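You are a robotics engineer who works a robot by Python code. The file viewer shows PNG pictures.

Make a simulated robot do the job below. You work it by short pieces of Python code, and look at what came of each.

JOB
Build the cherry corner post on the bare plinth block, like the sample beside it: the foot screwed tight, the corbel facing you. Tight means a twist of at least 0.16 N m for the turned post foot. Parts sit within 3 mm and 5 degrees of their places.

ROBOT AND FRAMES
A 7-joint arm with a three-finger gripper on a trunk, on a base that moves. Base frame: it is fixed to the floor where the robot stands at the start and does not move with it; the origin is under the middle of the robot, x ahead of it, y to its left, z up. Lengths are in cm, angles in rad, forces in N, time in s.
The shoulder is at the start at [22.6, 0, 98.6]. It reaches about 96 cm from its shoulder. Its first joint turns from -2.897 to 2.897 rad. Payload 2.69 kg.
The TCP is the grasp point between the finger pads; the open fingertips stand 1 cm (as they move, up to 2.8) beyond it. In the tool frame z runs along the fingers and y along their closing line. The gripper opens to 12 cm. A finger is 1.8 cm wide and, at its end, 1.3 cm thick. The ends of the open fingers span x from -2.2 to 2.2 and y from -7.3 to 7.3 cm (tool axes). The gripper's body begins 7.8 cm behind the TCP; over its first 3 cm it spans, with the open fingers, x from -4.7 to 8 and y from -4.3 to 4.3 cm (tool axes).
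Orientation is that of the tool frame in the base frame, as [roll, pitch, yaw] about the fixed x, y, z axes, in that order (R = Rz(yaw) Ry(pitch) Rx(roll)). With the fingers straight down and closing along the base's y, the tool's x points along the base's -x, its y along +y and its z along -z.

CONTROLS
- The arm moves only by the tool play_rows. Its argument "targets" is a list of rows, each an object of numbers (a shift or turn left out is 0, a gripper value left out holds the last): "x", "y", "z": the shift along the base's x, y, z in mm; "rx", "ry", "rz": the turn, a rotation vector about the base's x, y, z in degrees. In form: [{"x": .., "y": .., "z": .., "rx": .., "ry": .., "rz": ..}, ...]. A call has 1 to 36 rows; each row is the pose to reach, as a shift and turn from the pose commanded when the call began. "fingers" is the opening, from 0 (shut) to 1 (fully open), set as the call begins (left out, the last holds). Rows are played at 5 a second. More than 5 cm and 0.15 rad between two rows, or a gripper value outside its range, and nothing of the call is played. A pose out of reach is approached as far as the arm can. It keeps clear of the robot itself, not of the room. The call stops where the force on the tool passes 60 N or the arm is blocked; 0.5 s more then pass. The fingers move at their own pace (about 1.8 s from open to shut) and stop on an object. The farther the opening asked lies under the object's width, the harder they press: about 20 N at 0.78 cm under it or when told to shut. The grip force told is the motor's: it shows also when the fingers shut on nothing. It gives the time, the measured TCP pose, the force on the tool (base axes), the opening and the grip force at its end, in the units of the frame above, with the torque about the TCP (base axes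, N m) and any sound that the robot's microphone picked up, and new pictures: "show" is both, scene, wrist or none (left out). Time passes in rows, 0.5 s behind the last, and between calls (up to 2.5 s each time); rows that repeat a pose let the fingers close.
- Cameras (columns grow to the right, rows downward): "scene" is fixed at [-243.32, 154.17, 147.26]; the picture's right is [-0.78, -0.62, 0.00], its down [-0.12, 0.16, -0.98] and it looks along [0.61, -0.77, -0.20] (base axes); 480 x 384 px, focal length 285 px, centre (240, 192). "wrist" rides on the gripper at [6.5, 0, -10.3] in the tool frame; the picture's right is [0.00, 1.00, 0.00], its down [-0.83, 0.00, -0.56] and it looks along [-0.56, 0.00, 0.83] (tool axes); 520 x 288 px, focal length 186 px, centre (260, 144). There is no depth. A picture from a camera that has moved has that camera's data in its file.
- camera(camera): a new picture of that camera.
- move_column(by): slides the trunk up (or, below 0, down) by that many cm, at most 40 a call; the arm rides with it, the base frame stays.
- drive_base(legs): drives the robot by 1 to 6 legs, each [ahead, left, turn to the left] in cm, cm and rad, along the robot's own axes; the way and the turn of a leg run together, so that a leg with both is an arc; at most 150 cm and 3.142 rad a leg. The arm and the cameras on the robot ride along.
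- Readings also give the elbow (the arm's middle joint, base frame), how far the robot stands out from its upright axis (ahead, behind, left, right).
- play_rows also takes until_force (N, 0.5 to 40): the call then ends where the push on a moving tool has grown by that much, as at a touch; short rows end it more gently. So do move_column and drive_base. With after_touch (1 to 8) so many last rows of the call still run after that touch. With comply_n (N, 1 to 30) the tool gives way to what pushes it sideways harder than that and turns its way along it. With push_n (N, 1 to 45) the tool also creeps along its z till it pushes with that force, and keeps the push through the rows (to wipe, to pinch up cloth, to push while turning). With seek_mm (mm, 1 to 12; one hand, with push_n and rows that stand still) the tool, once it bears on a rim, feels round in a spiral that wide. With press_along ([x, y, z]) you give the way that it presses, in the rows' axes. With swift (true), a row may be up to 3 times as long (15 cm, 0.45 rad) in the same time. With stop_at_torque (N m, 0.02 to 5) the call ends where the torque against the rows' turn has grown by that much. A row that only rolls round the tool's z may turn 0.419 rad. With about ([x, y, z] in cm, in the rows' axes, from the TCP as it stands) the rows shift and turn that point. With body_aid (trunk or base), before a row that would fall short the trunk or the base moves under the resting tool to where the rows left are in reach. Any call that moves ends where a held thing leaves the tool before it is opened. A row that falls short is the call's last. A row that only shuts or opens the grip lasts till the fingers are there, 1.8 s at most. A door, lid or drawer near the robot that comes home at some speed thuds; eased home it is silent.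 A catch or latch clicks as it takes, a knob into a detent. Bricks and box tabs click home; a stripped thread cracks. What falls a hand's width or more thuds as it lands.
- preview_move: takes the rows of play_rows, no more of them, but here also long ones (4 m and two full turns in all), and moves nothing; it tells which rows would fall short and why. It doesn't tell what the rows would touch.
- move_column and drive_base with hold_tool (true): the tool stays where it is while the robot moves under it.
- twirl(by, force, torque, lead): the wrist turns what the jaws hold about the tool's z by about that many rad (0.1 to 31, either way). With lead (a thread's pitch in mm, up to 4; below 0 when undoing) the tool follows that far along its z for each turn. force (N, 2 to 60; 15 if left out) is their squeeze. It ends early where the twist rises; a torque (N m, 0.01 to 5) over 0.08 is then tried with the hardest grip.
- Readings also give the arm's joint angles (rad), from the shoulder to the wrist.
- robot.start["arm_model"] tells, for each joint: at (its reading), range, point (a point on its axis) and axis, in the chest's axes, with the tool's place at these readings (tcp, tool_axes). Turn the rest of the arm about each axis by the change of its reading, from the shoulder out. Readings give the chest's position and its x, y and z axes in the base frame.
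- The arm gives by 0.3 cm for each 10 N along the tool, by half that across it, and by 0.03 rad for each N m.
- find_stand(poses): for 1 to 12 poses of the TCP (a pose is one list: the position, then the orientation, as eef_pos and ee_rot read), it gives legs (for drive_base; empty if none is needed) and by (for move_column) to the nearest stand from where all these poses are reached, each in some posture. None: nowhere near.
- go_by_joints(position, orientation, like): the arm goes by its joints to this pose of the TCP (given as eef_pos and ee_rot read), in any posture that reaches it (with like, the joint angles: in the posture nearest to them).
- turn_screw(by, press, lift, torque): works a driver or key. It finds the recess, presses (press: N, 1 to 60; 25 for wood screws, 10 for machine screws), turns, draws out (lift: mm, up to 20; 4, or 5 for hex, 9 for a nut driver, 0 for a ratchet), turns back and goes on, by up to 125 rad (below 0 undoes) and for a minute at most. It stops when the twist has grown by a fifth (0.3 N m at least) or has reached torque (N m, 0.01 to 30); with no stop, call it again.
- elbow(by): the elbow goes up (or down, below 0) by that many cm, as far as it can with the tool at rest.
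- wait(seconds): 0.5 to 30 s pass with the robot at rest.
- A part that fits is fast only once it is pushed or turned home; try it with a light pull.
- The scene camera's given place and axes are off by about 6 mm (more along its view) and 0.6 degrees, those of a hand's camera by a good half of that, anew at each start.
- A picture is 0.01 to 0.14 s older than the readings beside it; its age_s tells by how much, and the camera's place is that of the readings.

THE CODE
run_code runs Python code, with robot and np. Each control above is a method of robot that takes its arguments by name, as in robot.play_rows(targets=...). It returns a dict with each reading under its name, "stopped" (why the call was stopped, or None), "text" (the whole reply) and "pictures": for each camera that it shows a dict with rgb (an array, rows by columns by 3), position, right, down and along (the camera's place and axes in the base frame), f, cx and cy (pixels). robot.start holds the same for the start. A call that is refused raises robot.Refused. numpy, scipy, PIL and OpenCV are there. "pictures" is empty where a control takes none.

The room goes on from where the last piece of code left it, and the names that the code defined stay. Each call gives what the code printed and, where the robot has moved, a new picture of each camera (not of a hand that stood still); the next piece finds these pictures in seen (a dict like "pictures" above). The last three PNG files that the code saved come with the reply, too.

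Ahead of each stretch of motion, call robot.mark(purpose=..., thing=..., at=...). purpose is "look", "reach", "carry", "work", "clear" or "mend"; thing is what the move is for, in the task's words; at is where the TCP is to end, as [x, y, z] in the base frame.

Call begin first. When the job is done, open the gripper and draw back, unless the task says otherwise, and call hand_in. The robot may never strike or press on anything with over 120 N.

Request:
begin()

```text
The code runs in /workdir/runs/start0.
clock: 0.0
eef_pos: [44.29, -37.22, 100.93]
ee_rot: [3.141, 0.002, 3.14]
wrist_force: [0.3, 0.5, 0.2]
ft_torque: [-0.01, -0.04, -0.02]
finger_gap: 12.03
finger_force: 0.1
joint angles: [1.984, 1.836, -1.087, 1.803, 1.967, -1.957, -0.037]
elbow: [11.96, -32.72, 109.31]
trunk travel left (down, up): [-56.3, 5.0]
robot x, y, heading: [-0.18, -0.14, 0.002]
stands out: [49.1, 30.6, 30.6, 45.3]
chest position: [12.55, 0.03, 98.55]
chest axes: [[1.0, 0.0, 0.0], [0.0, 1.0, 0.0], [0.0, 0.0, 1.0]]
at 0 s; pictures: scene, wrist
```

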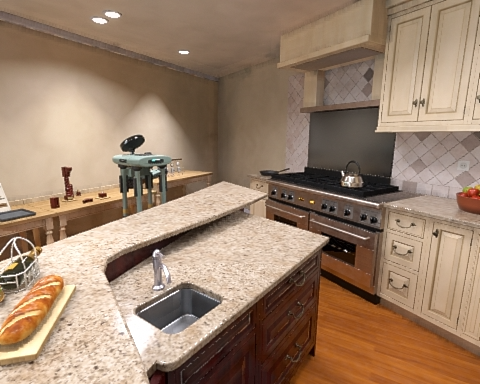

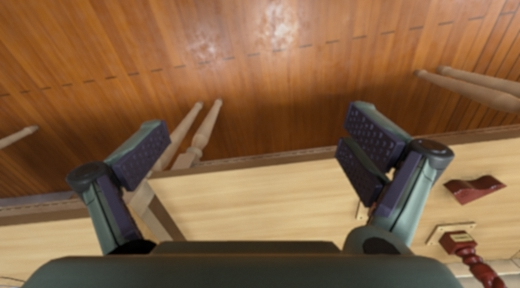

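```python
from PIL import Image
import json
s=robot.start
for k,v in s.items():
    if k!='pictures': print(k, v)
for c,p in s['pictures'].items():
    print(c,{k:v for k,v in p.items() if k!='rgb'})
im=Image.fromarray(s['pictures']['scene']['rgb'])
im.crop((0,120,220,260)).resize((1320,840),Image.LANCZOS).save('a.png')
im.crop((35,155,125,220)).resize((1260,910),Image.LANCZOS).save('b.png')
Image.fromarray(s['pictures']['wrist']['rgb']).resize((1560,864),Image.LANCZOS).save('c.png')
```

```text
stopped None
text clock: 0.0
eef_pos: [44.29, -37.22, 100.93]
ee_rot: [3.141, 0.002, 3.14]
wrist_force: [0.3, 0.5, 0.2]
ft_torque: [-0.01, -0.04, -0.02]
finger_gap: 12.03
finger_force: 0.1
joint angles: [1.984, 1.836, -1.087, 1.803, 1.967, -1.957, -0.037]
elbow: [11.96, -32.72, 109.31]
trunk travel left (down, up): [-56.3, 5.0]
robot x, y, heading: [-0.18, -0.14, 0.002]
stands out: [49.1, 30.6, 30.6, 45.3]
chest position: [12.55, 0.03, 98.55]
chest axes: [[1.0, 0.0, 0.0], [0.0, 1.0, 0.0], [0.0, 0.0, 1.0]]
clock 0.0
eef_pos [44.29, -37.22, 100.93]
ee_rot [3.141, 0.002, 3.14]
wrist_force [0.3, 0.5, 0.2]
ft_torque [-0.01, -0.04, -0.02]
finger_gap 12.03
finger_force 0.1
joint angles [1.984, 1.836, -1.087, 1.803, 1.967, -1.957, -0.037]
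elbow [11.96, -32.72, 109.31]
trunk travel left (down, up) [-56.3, 5.0]
robot x, y, heading [-0.18, -0.14, 0.002]
stands out [49.1, 30.6, 30.6, 45.3]
chest position [12.55, 0.03, 98.55]
chest axes [[1.0, 0.0, 0.0], [0.0, 1.0, 0.0], [0.0, 0.0, 1.0]]
arm_model {'at': [1.98461, 1.83574, -1.08786, 1.80258, 1.96768, -1.95599, -0.0363], 'range': [[-2.86234, 2.86234], [-1.15192, 2.16421], [-2.56563, 2.56563], [0.03491, 2.56563], [-2.86234, 2.86234], [-2.00713, 2.00713], [-3.00197, 3.00197]], 'point': [[10.0, 0.0, 10.0], [10.0, 0.0, 0.0], [5.81, -9.54, 2.83], [-0.94, -32.67, 11.01], [9.09, -36.31, 16.6], [31.76, -37.18, 25.81], [31.76, -37.17, 18.81]], 'axis': [[0.0, 0.0, -1.0], [-0.9156, 0.4022, 0.0], [-0.3881, -0.8836, 0.2619], [-0.332, 0.3991, 0.8547], [0.9259, -0.0352, 0.3761], [-0.0379, -0.9993, -0.0003], [0.0004, 0.0003, -1.0]], 'slides': [False, False, False, False, False, False, False], 'tcp': [31.77, -37.17, 2.27], 'tool_axes': [[-1.0, 0.0016, -0.0004], [0.0016, 1.0, 0.0003], [0.0004, 0.0003, -1.0]]}
scene {'position': array([-243.32,  154.17,  147.26]), 'right': array([-0.7838, -0.621 ,  0.    ]), 'down': array([-0.1236,  0.1559, -0.98  ]), 'along': array([ 0.6086, -0.7681, -0.199 ]), 'f': 284.6, 'cx': 240.0, 'cy': 192.0, 'age_s': 0.064}
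wrist {'position': array([ 37.96, -37.21, 111.26]), 'right': array([-0.0022,  1.    , -0.0013]), 'down': array([0.8305, 0.0026, 0.557 ]), 'along': array([ 5.569e-01,  1.000e-04, -8.305e-01]), 'f': 186.2, 'cx': 260.0, 'cy': 144.0, 'age_s': 0.03}
at 0 s; pictures: a.png, b.png, c.png
```

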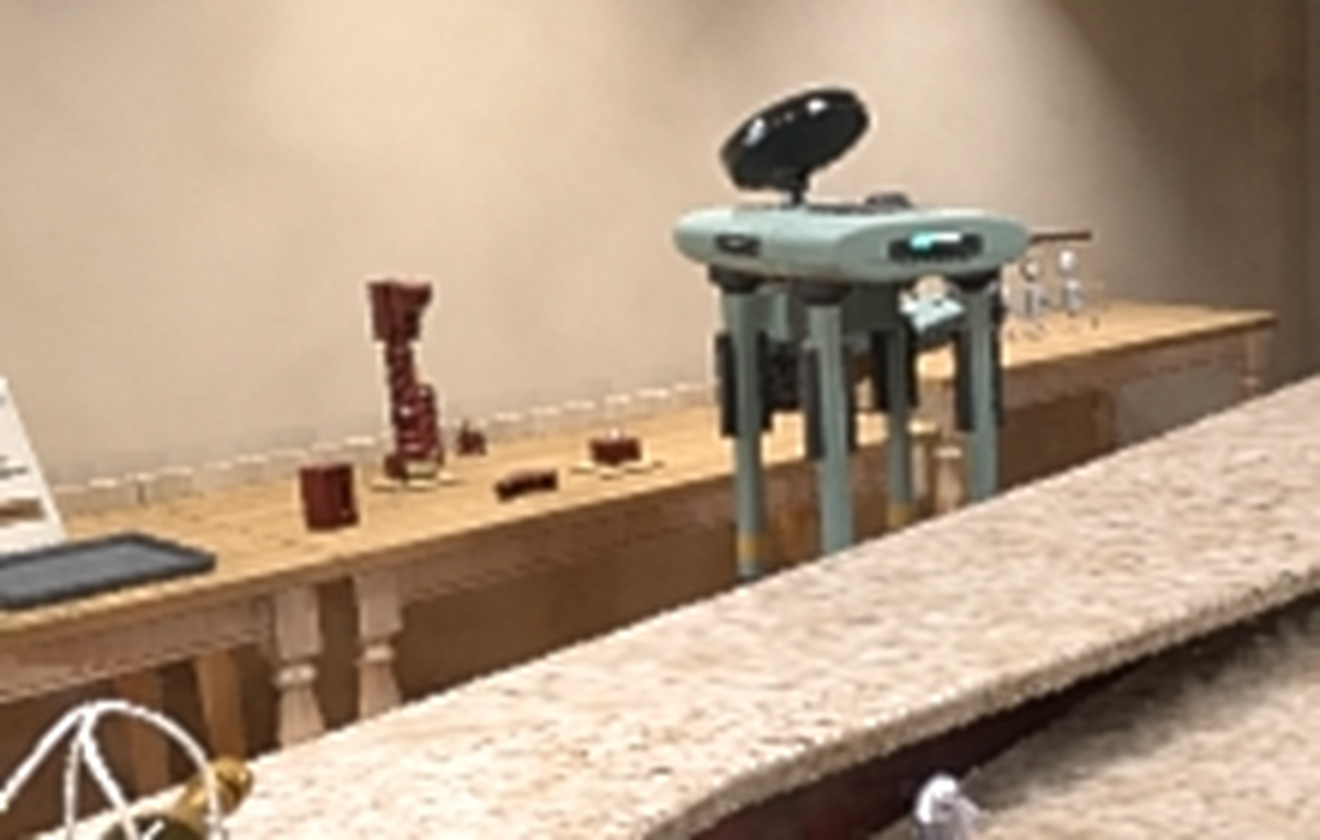

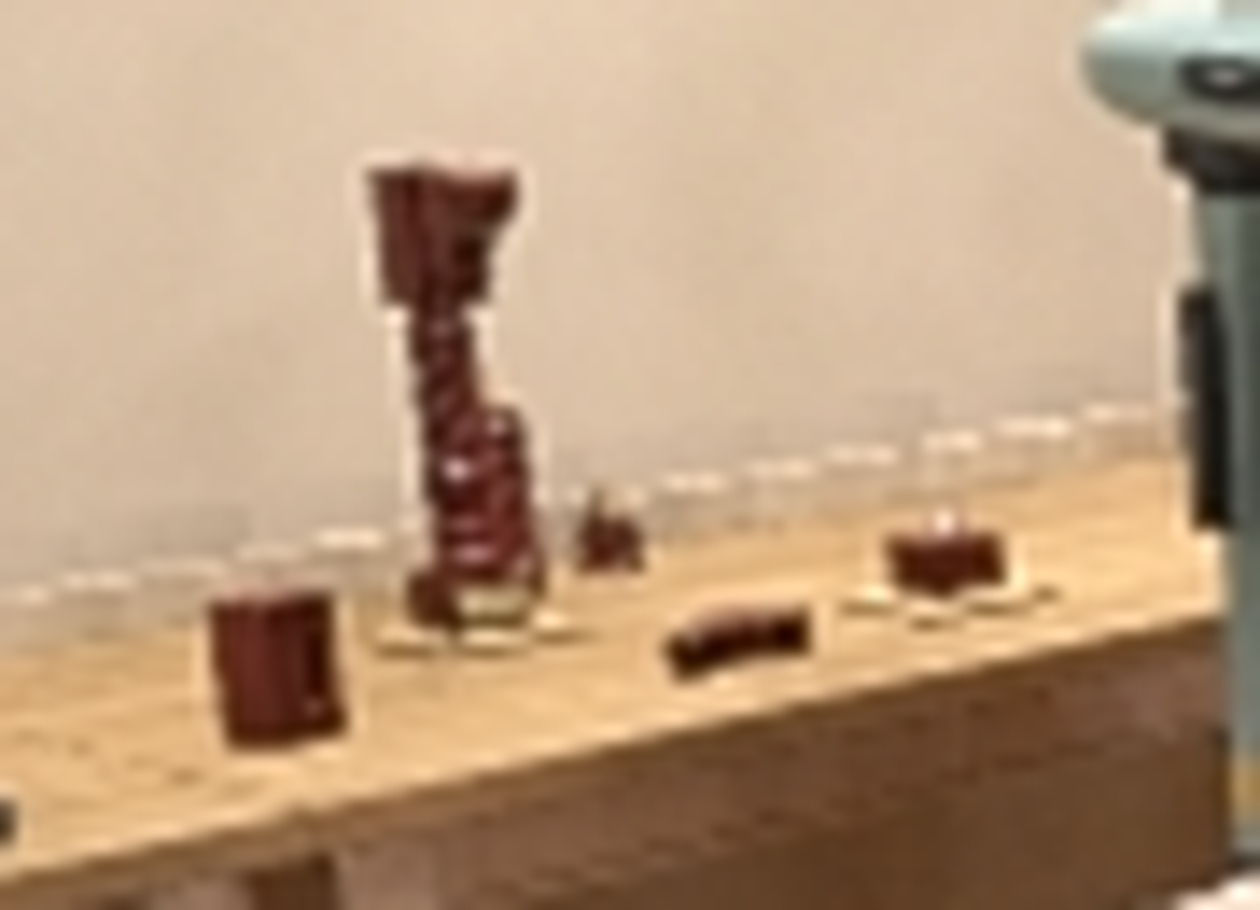

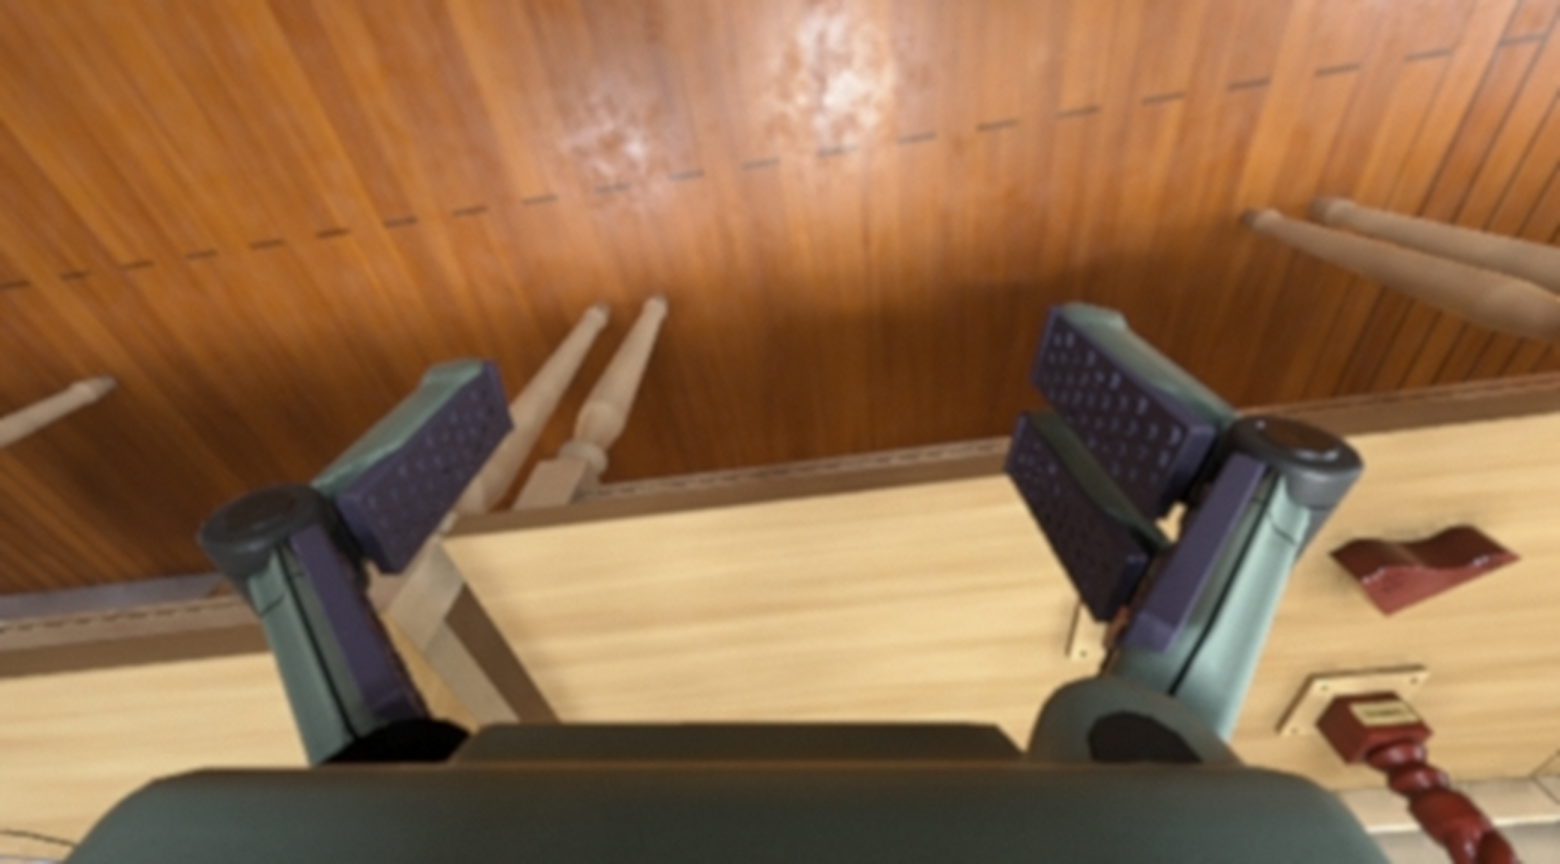

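```python
from scipy.spatial.transform import Rotation as Rot
def ray(p,u,v):
    d=np.array(p['along'])+np.array(p['right'])*(u-p['cx'])/p['f']+np.array(p['down'])*(v-p['cy'])/p['f']
    return np.array(p['position'],float), d/np.linalg.norm(d)
def tri(obs):
    A=np.zeros((3,3));b=np.zeros(3)
    for p,u,v in obs:
        o,d=ray(p,u,v);M=np.eye(3)-np.outer(d,d);A+=M;b+=M@o
    X=np.linalg.solve(A,b)
    res=[np.linalg.norm(np.cross(X-ray(p,u,v)[0],ray(p,u,v)[1])) for p,u,v in obs]
    return X,np.round(res,2)
def onz(p,u,v,z):
    o,d=ray(p,u,v);return o+d*(z-o[2])/d[2]
def proj(p,X):
    d=np.array(X,float)-p['position'];z=d@p['along']
    return np.stack([p['cx']+p['f']*(d@p['right'])/z,p['cy']+p['f']*(d@p['down'])/z],-1)
np.set_printoptions(precision=2,suppress=True)
S0=s['pictures']['scene'];W0=s['pictures']['wrist']
print('sample plinth',tri([(S0,35+470/14,155+600/14),(W0,1375/3,725/3)]))
print('corbel',tri([(S0,35+740/14,155+640/14),(W0,1420/3,565/3)]))
for z in (70,72,74,76):
    print(z,[ (n,onz(S0,35+u/14,155+v/14,z)) for n,u,v in [('block',285,735),('sample',480,635),('corbel',740,660),('plinth',948,595),('small',610,570)]])
ims=[robot.camera(camera='scene')['pictures']['scene']['rgb'].astype(float) for i in range(8)]
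m=np.mean(ims,0).astype(np.uint8)
Image.fromarray(m).crop((35,155,125,220)).resize((1260,910),Image.BICUBIC).save('b.png')
```

```text
sample plinth (array([100.06,  29.69,  77.43]), array([0.02, 0.02]))
corbel (array([75.44, 19.97, 76.16]), array([0.21, 0.21]))
70 [('block', array([96.61, 44.97, 70.  ])), ('sample', array([121.35,  21.54,  70.  ])), ('corbel', array([94.62, 11.96, 70.  ])), ('plinth', array([105.62, -10.86,  70.  ])), ('small', array([140.29,   3.21,  70.  ]))]
72 [('block', array([87.81, 47.79, 72.  ])), ('sample', array([111.91,  24.97,  72.  ])), ('corbel', array([85.87, 15.65, 72.  ])), ('plinth', array([96.59, -6.59, 72.  ])), ('small', array([130.36,   7.12,  72.  ]))]
74 [('block', array([79.01, 50.62, 74.  ])), ('sample', array([102.47,  28.41,  74.  ])), ('corbel', array([77.12, 19.33, 74.  ])), ('plinth', array([87.55, -2.32, 74.  ])), ('small', array([120.43,  11.02,  74.  ]))]
76 [('block', array([70.21, 53.45, 76.  ])), ('sample', array([93.03, 31.84, 76.  ])), ('corbel', array([68.37, 23.01, 76.  ])), ('plinth', array([78.52,  1.96, 76.  ])), ('small', array([110.5 ,  14.93,  76.  ]))]
at 0 s; pictures: b.png
```

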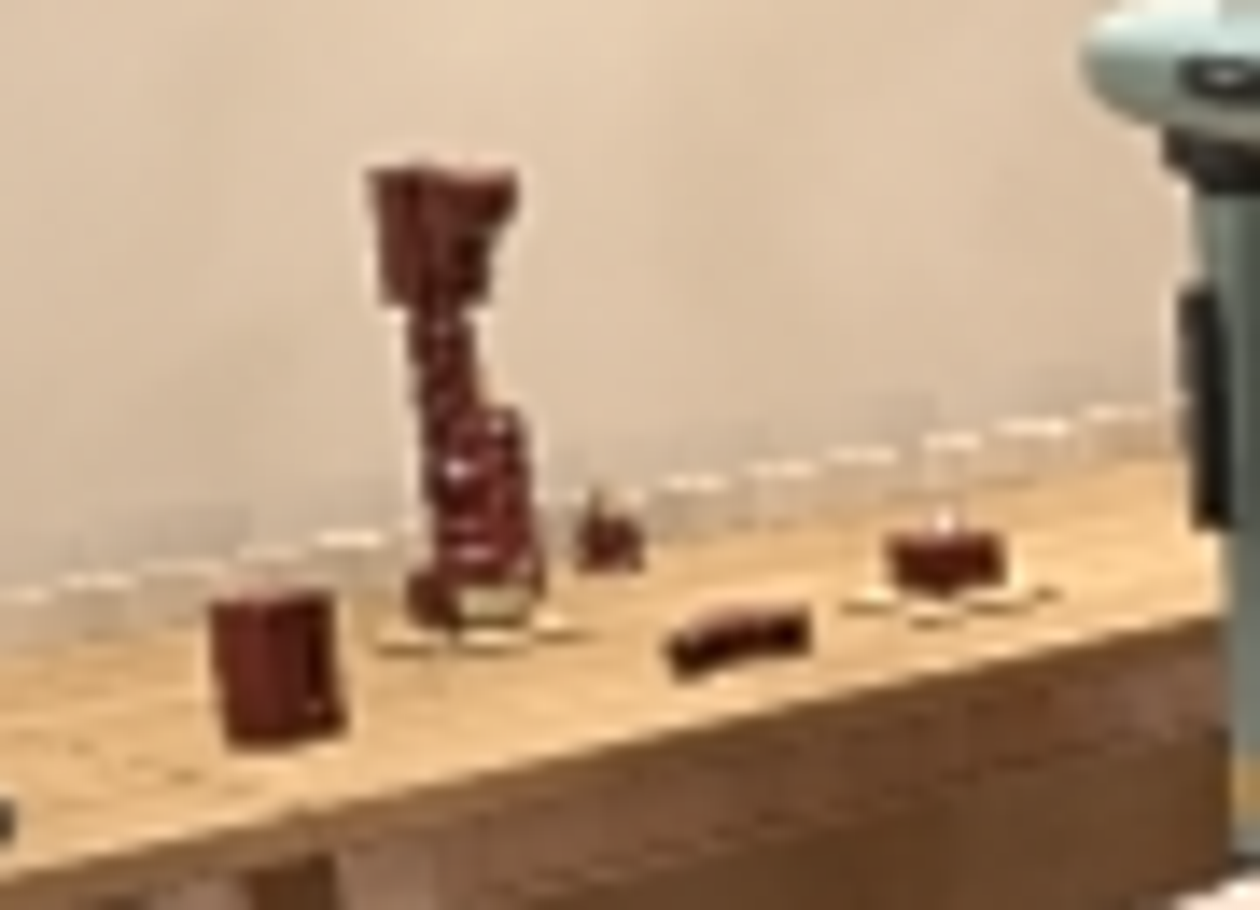

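```python
for u,v in [(445,540),(1010,475),(1555,418),(1350,790),(1540,775),(1070,657),(1280,733),(1312,677),(1428,668)]:
    print((u,v),onz(W0,u/3,v/3,74.5))
print(onz(S0,0,155+885/14,74.5),onz(S0,35+1150/14,155+620/14,74.5), onz(S0,35+0/14,155+885/14,74.5))
print(onz(S0,35+0/14,155+660/14,74.5),onz(S0,35+1150/14,155+455/14,74.5))
D=[3.1416,0,3.1416]
print(robot.find_stand(poses=[[118,12,78]+D,[85,0,82]+D,[85,0,112]+D,[77,51,80]+D,[75,20,77]+D]))
print(robot.preview_move(targets=[{"x":200,"y":450,"z":80}]))
Image.fromarray(m).crop((100,125,200,225)).resize((1000,1000),Image.BICUBIC).save('b.png')
```

```text
(445, 540) [ 74.55 -67.71  74.5 ]
(1010, 475) [ 66.87 -17.99  74.5 ]
(1555, 418) [61.11 23.06 74.5 ]
(1350, 790) [122.1   41.92  74.5 ]
(1540, 775) [117.73  64.93  74.5 ]
(1070, 657) [91.89 -5.69 74.5 ]
(1280, 733) [107.29  24.8   74.5 ]
(1312, 677) [95.47 22.46 74.5 ]
(1428, 668) [93.73 34.33 74.5 ]
[73.15 96.3  74.5 ] [63.12 -6.89 74.5 ] [48.91 77.09 74.5 ]
[120.21  56.12  74.5 ] [132.92 -45.07  74.5 ]
{'stopped': None, 'text': 'legs: [[30.0, 0.0, 0.0]]\nby: 0.0', 'legs': [[30.0, 0.0, 0.0]], 'by': 0.0, 'pictures': {}}
{'stopped': None, 'text': 'every row is in reach', 'every row is in reach': '', 'pictures': {}}
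at 0 s; pictures: scene, wrist, b.png
```

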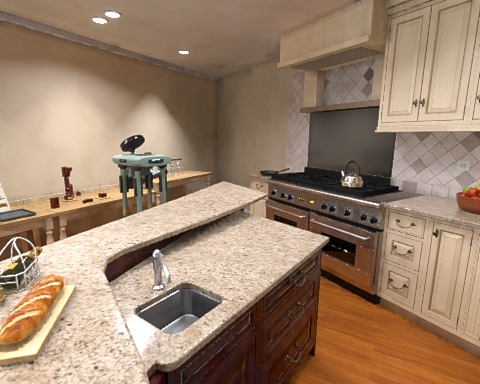

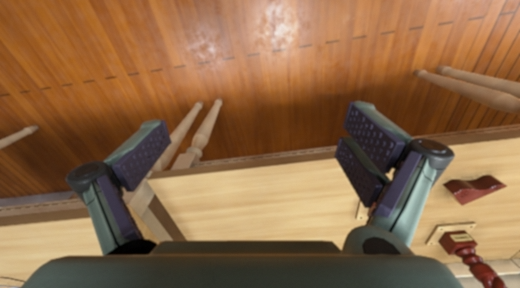

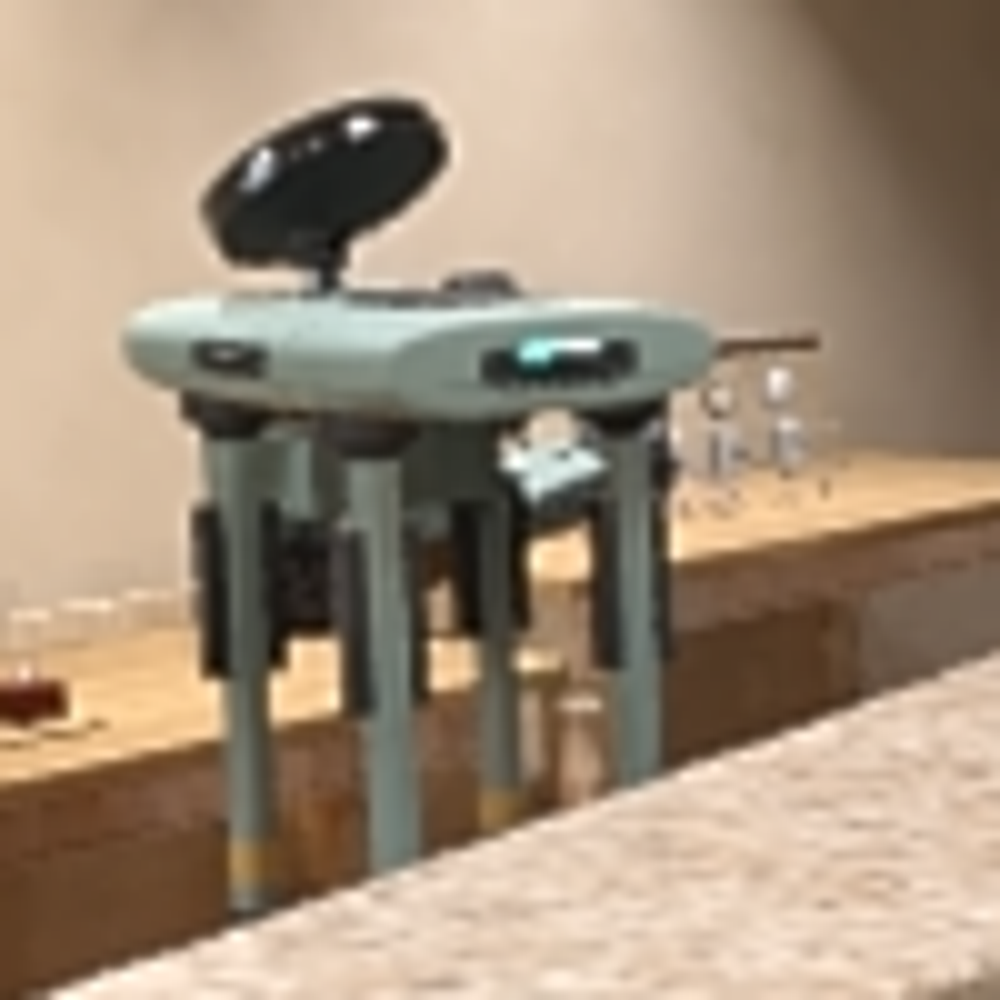

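```python
last=robot.start
LOG=[]
def Rof(r): return Rot.from_euler('xyz',r['ee_rot'])
def Rdown(yaw=0.0,tilt=0.0):
    # fingers down, yaw about z; tilt>0 swings the fingers forward (along the yawed x)
    return Rot.from_euler('z',yaw)*Rot.from_euler('y',-tilt)*Rot.from_euler('xyz',[np.pi,0,np.pi])
def mkrows(wps,p0=None,R0=None,step=3.5,rstep=0.11,ease=True):
    p0=np.array(last['eef_pos'] if p0 is None else p0,float);R0=Rof(last) if R0 is None else R0
    P=[p0]+[np.array(w[0],float) for w in wps];Rs=[R0]+[w[1] for w in wps]
    L=[max(np.linalg.norm(P[i+1]-P[i])/step,(Rs[i+1]*Rs[i].inv()).magnitude()/rstep,1e-6) for i in range(len(wps))]
    C=np.r_[0,np.cumsum(L)]
    n=max(2,int(np.ceil(C[-1]))+(2 if ease else 0))
    w=np.ones(n)
    if ease and n>=4: w[0]=w[-1]=0.33;w[1]=w[-2]=0.7
    T=np.cumsum(w)/w.sum()*C[-1]
    rows=[]
    for t in T:
        i=min(np.searchsorted(C,t,side='right')-1,len(L)-1);a=min((t-C[i])/L[i],1)
        p=P[i]+(P[i+1]-P[i])*a;R=Rot.from_rotvec((Rs[i+1]*Rs[i].inv()).as_rotvec()*a)*Rs[i]
        d=(p-p0)*10;rv=np.degrees((R*R0.inv()).as_rotvec())
        rows.append(dict(zip(['x','y','z','rx','ry','rz'],[float(v) for v in np.r_[d,rv]])))
    return rows
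def rec(r,quiet=False):
    global last
    last=r;LOG.append(r)
    if not quiet: print(r['text'])
    return r
def go(wps,step=3.5,rstep=0.11,**kw):
    rows=mkrows(wps,step=step,rstep=rstep)
    assert len(rows)<=36,len(rows)
    return rec(robot.play_rows(targets=rows,**kw))
def prev(wps,**k):
    print(robot.preview_move(targets=mkrows(wps,**k))['text'])
V={}
def snap(name,n=6,scale=3):
    rs=[robot.camera(camera='wrist') for i in range(n)]
    p=dict(rs[-1]['pictures']['wrist']);p['rgb']=np.mean([r['pictures']['wrist']['rgb'].astype(float) for r in rs],0)
    p['tcp']=np.array(last['eef_pos']);p['R']=Rof(last)
    V[name]=p
    Image.fromarray(p['rgb'].astype(np.uint8)).resize((520*scale,288*scale),Image.BICUBIC).save(name+'.png')
    return rs[-1]
TY=0.145
w=[([68,10,107],Rdown(TY,0.35))]
prev(w)
robot.mark(purpose='look',thing='the post parts and the sample',at=[68,10,107])
go(w)
r=snap('v1');print(r['text'])
```

```text
every row is in reach
clock: 4.0
eef_pos: [68.03, 10.11, 106.96]
ee_rot: [3.141, 0.348, -3.0]
wrist_force: [-0.7, -0.3, 0.1]
ft_torque: [-0.02, 0.02, 0.01]
finger_gap: 12.03
finger_force: 0.1
joint angles: [0.838, 2.011, -1.044, 1.841, 1.859, -1.726, 1.007]
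elbow: [46.23, -21.7, 115.64]
joints allow a turn about the tool's z of: [1.92, -4.014]
trunk travel left (down, up): [-56.3, 5.0]
robot x, y, heading: [-0.18, -0.14, 0.002]
stands out: [70.3, 30.6, 30.6, 30.6]
chest position: [12.56, 0.03, 98.53]
chest axes: [[1.0, 0.0, -0.0002], [0.0, 1.0, 0.0], [0.0002, 0.0, 1.0]]
taken
at 4 s; pictures: scene, wrist, v1.png
```

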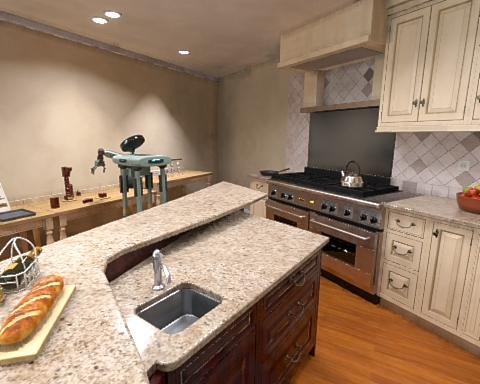

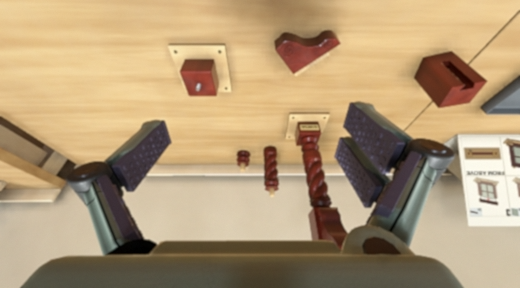

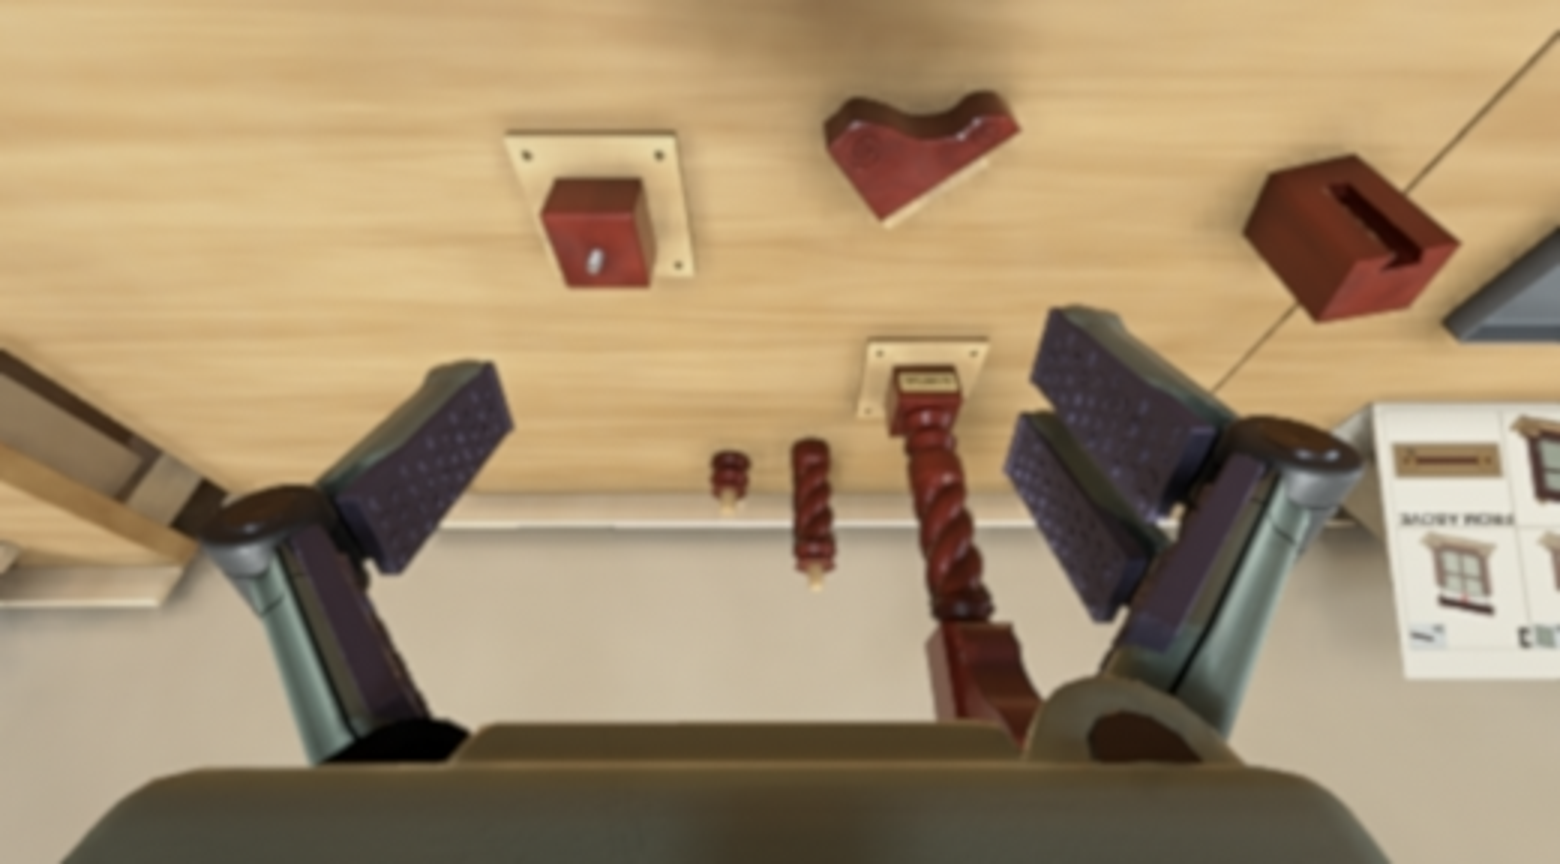

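```python
from PIL import ImageDraw
def crop(p,box,sc,name=None,gamma=1.0,grid=True,pts=None,lines=None):
    a=np.clip(np.asarray(p['rgb'],float),0,255)
    a=(255*(a/255)**gamma).astype(np.uint8)
    im=Image.fromarray(a).crop(box).resize(((box[2]-box[0])*sc,(box[3]-box[1])*sc),Image.BICUBIC)
    d=ImageDraw.Draw(im)
    if grid:
        for u in range((box[0]+9)//10*10,box[2],10):
            d.line([((u-box[0])*sc,0),((u-box[0])*sc,8)],fill=(0,0,255));d.text(((u-box[0])*sc+2,8),str(u),fill=(0,0,255))
        for v in range((box[1]+9)//10*10,box[3],10):
            d.line([(0,(v-box[1])*sc),(8,(v-box[1])*sc)],fill=(0,0,255));d.text((10,(v-box[1])*sc-4),str(v),fill=(0,0,255))
    f=lambda q:((q[0]-box[0])*sc,(q[1]-box[1])*sc)
    if pts is not None:
        for q in pts:
            x,y=f(q);d.ellipse([x-2,y-2,x+2,y+2],fill=(0,255,0))
    if lines is not None:
        for l in lines: d.line([f(q) for q in l],fill=(0,255,0),width=1)
    if name: im.save(name)
    return im
def side(ims,name):
    W=sum(i.width for i in ims);H=max(i.height for i in ims);o=Image.new('RGB',(W,H));x=0
    for i in ims:o.paste(i,(x,0));x+=i.width
    o.save(name)
p=V['v1']
crop(p,(160,20,350,105),8,'a.png',0.8)
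crop(p,(225,105,355,255),7,'b.png',0.7)
crop(p,(405,40,500,115),10,'c.png',0.6)
print({k:v for k,v in p.items() if k!='rgb'})
```

```text
{'position': array([ 58.67,   8.63, 114.5 ]), 'right': array([-0.15,  0.99, -0.  ]), 'down': array([0.59, 0.09, 0.81]), 'along': array([ 0.8 ,  0.12, -0.59]), 'f': 186.2, 'cx': 260.0, 'cy': 144.0, 'age_s': 0.026, 'tcp': array([ 68.03,  10.11, 106.96]), 'R': Rotation.from_matrix(array([[-0.93, -0.14,  0.34],
                            [-0.13,  0.99,  0.05],
                            [-0.34,  0.  , -0.94]]))}
at 4 s; pictures: a.png, b.png, c.png
```

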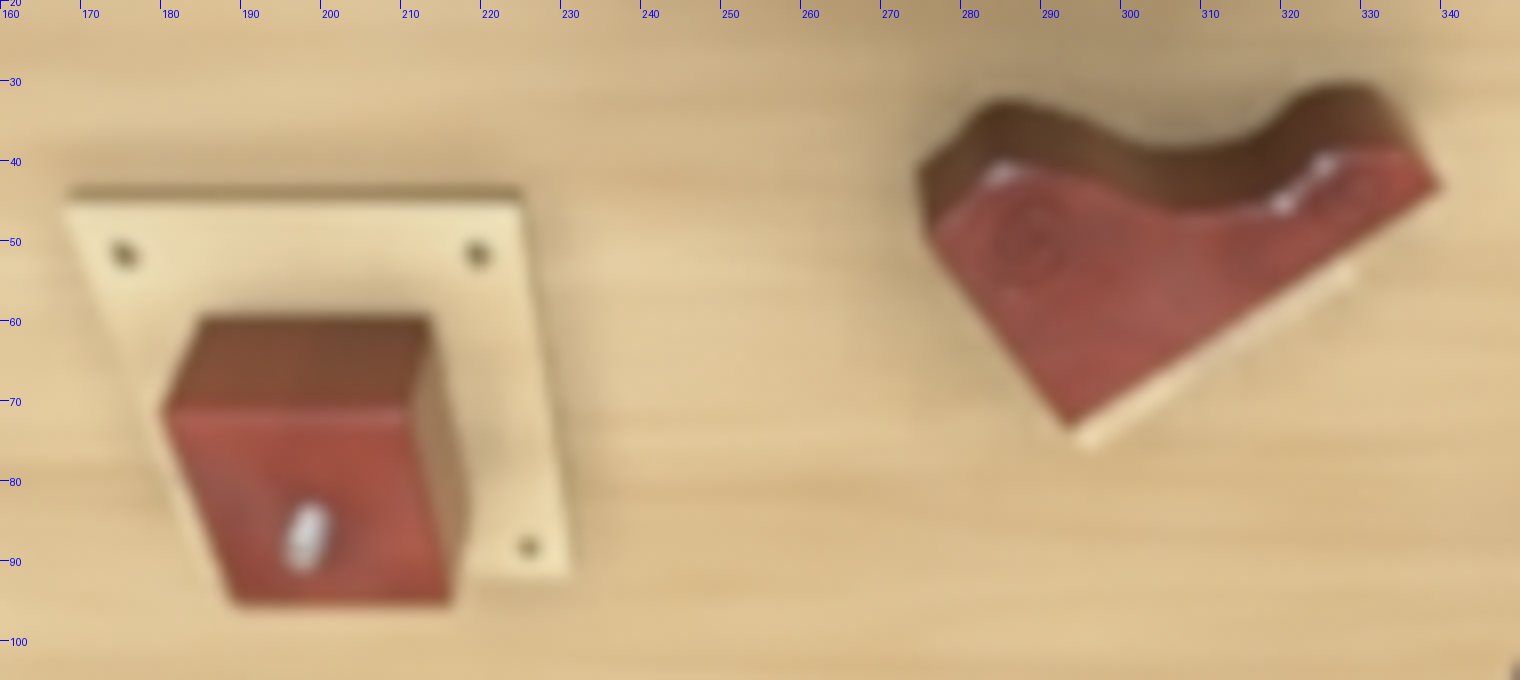

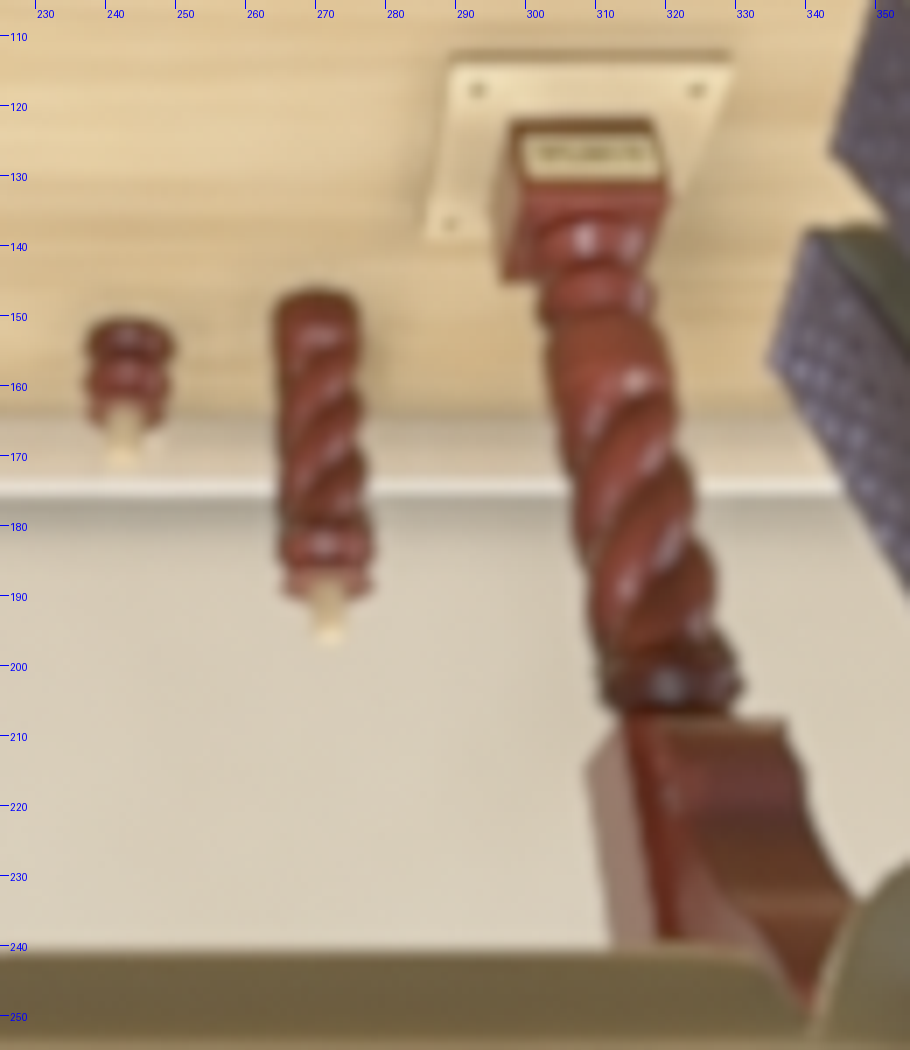

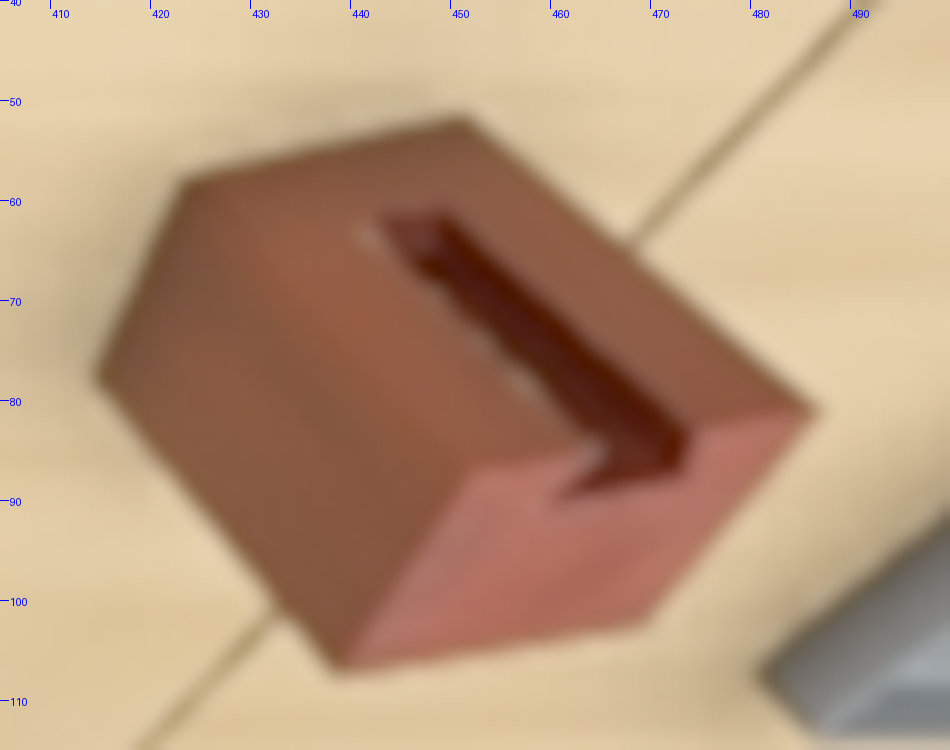

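```python
crop(W0,(345,165,515,260),9,'a.png',0.9)
p=V['v1']
np.set_printoptions(precision=3,suppress=True)
for q in (W0,p):
    R=(Rof(robot.start) if q is W0 else q['R']).inv();t=np.array(robot.start['eef_pos'] if q is W0 else q['tcp'])
    print(R.apply(q['position']-t),R.apply(q['right']),R.apply(q['down']),R.apply(q['along']))
```

```text
[  6.309   0.006 -10.343] [0.004 1.    0.002] [-0.832  0.004 -0.555] [-0.555  0.     0.832]
[  6.336  -0.138 -10.319] [ 0.007  1.    -0.001] [-0.831  0.005 -0.556] [-0.556  0.005  0.832]
at 4 s; pictures: a.png
```

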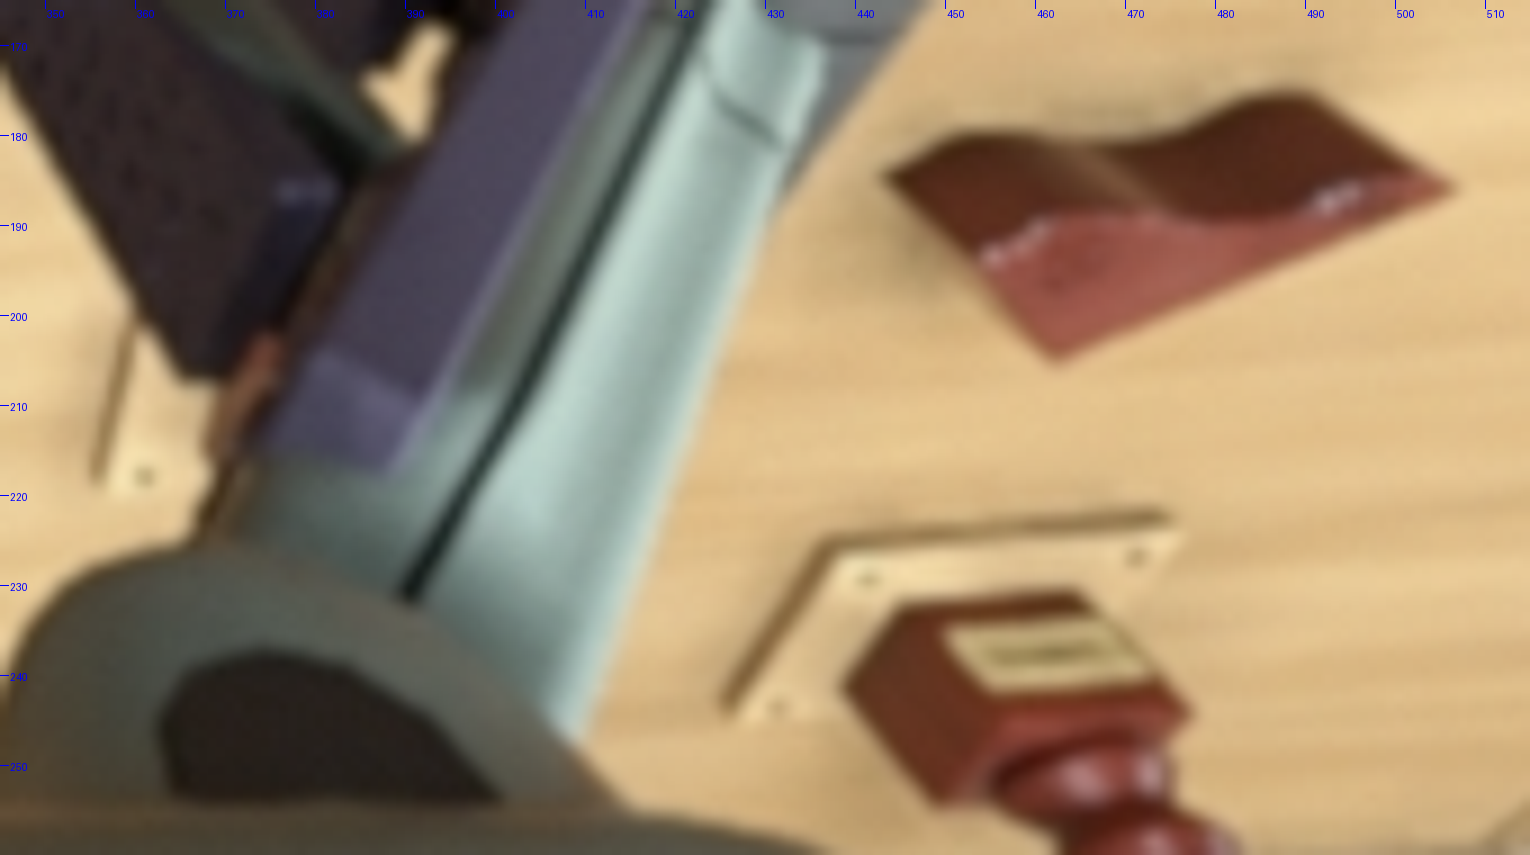

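```python
a=lambda x,y:(W0,345+x/9,165+y/9)
b=lambda x,y:(p,225+x/7,105+y/7)
c=lambda x,y:(p,160+x/8,20+y/8)
e=lambda x,y:(p,405+x/10,40+y/10)
np.set_printoptions(precision=2,suppress=True)
for n,o in [('s1',[a(868,579),b(478,90)]),('s2',[a(1136,556),b(697,90)]),('s3',[a(778,708),b(450,224)]),
  ('corb corner',[a(1057,364),c(1069,432)]),('corb tip',[a(1458,187),c(1444,187)]),('corb nose',[a(980,262),c(926,236)]),('corb nose low',[a(880,176),c(915,166)]),
  ('splinth top',[a(1196,713),b(671,197)]),('splinth top2',[a(935,806),b(501,283)])]:
    print(n,*tri(o))
ZT=74.8
print('plinth screws',[onz(*c(*q),ZT+0.6) for q in [(125,255),(478,255),(528,547)]])
print('plinth base',[onz(*c(*q),ZT+0.6) for q in [(201,315),(431,315)]])
for z in (78.5,79,79.5):print('plinth top',[onz(*c(*q),z) for q in [(160,412),(410,412),(454,607),(232,607)]])
print('foot',onz(*b(130,345),ZT+1),'shaft',onz(*b(317,312),ZT+0.5))
print('block bottom',[onz(*e(*q),ZT) for q in [(92,376),(184,180),(467,114)]])
for z in (83,84,85):print('block top',[onz(*e(*q),z) for q in [(336,679),(472,468),(822,409),(645,626)]])
```

```text
s1 [97.32 24.61 74.77] [0.09 0.09]
s2 [96.04 34.06 74.62] [0.11 0.11]
s3 [106.51  25.96  74.76] [0.1 0.1]
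corb corner [81.34 19.61 77.43] [0.1 0.1]
corb tip [73.74 26.79 77.15] [0.07 0.07]
corb nose [76.65 14.51 77.42] [0.06 0.06]
corb nose low [76.62 14.36 73.96] [0.03 0.03]
splinth top [97.57 32.48 79.63] [0.05 0.05]
splinth top2 [104.7   27.41  79.45] [0.11 0.11]
plinth screws [array([81.34, -6.08, 75.4 ]), array([79.95,  3.17, 75.4 ]), array([89.14,  4.51, 75.4 ])]
plinth base [array([82.76, -4.37, 75.4 ]), array([81.83,  1.86, 75.4 ])]
plinth top [array([83.81, -4.89, 78.5 ]), array([82.82,  1.71, 78.5 ]), array([89.26,  2.63, 78.5 ]), array([90.25, -4.  , 78.5 ])]
plinth top [array([83.47, -4.7 , 79.  ]), array([82.49,  1.81, 79.  ]), array([88.83,  2.71, 79.  ]), array([89.82, -3.83, 79.  ])]
plinth top [array([83.12, -4.51, 79.5 ]), array([82.15,  1.9 , 79.5 ]), array([88.41,  2.8 , 79.5 ]), array([89.38, -3.65, 79.5 ])]
foot [118.2   11.22  75.8 ] shaft [114.31  20.8   75.3 ]
block bottom [array([79.67, 49.54, 74.8 ]), array([74.99, 47.57, 74.8 ]), array([72.79, 52.33, 74.8 ])]
block top [array([81.44, 52.82, 83.  ]), array([76.07, 50.35, 83.  ]), array([73.87, 55.78, 83.  ]), array([79.08, 58.1 , 83.  ])]
block top [array([80.72, 51.42, 84.  ]), array([75.52, 49.03, 84.  ]), array([73.39, 54.28, 84.  ]), array([78.43, 56.53, 84.  ])]
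block top [array([80.  , 50.02, 85.  ]), array([74.97, 47.7 , 85.  ]), array([72.91, 52.78, 85.  ]), array([77.78, 54.96, 85.  ])]
at 4 s; pictures: none, as the robot has not moved
```

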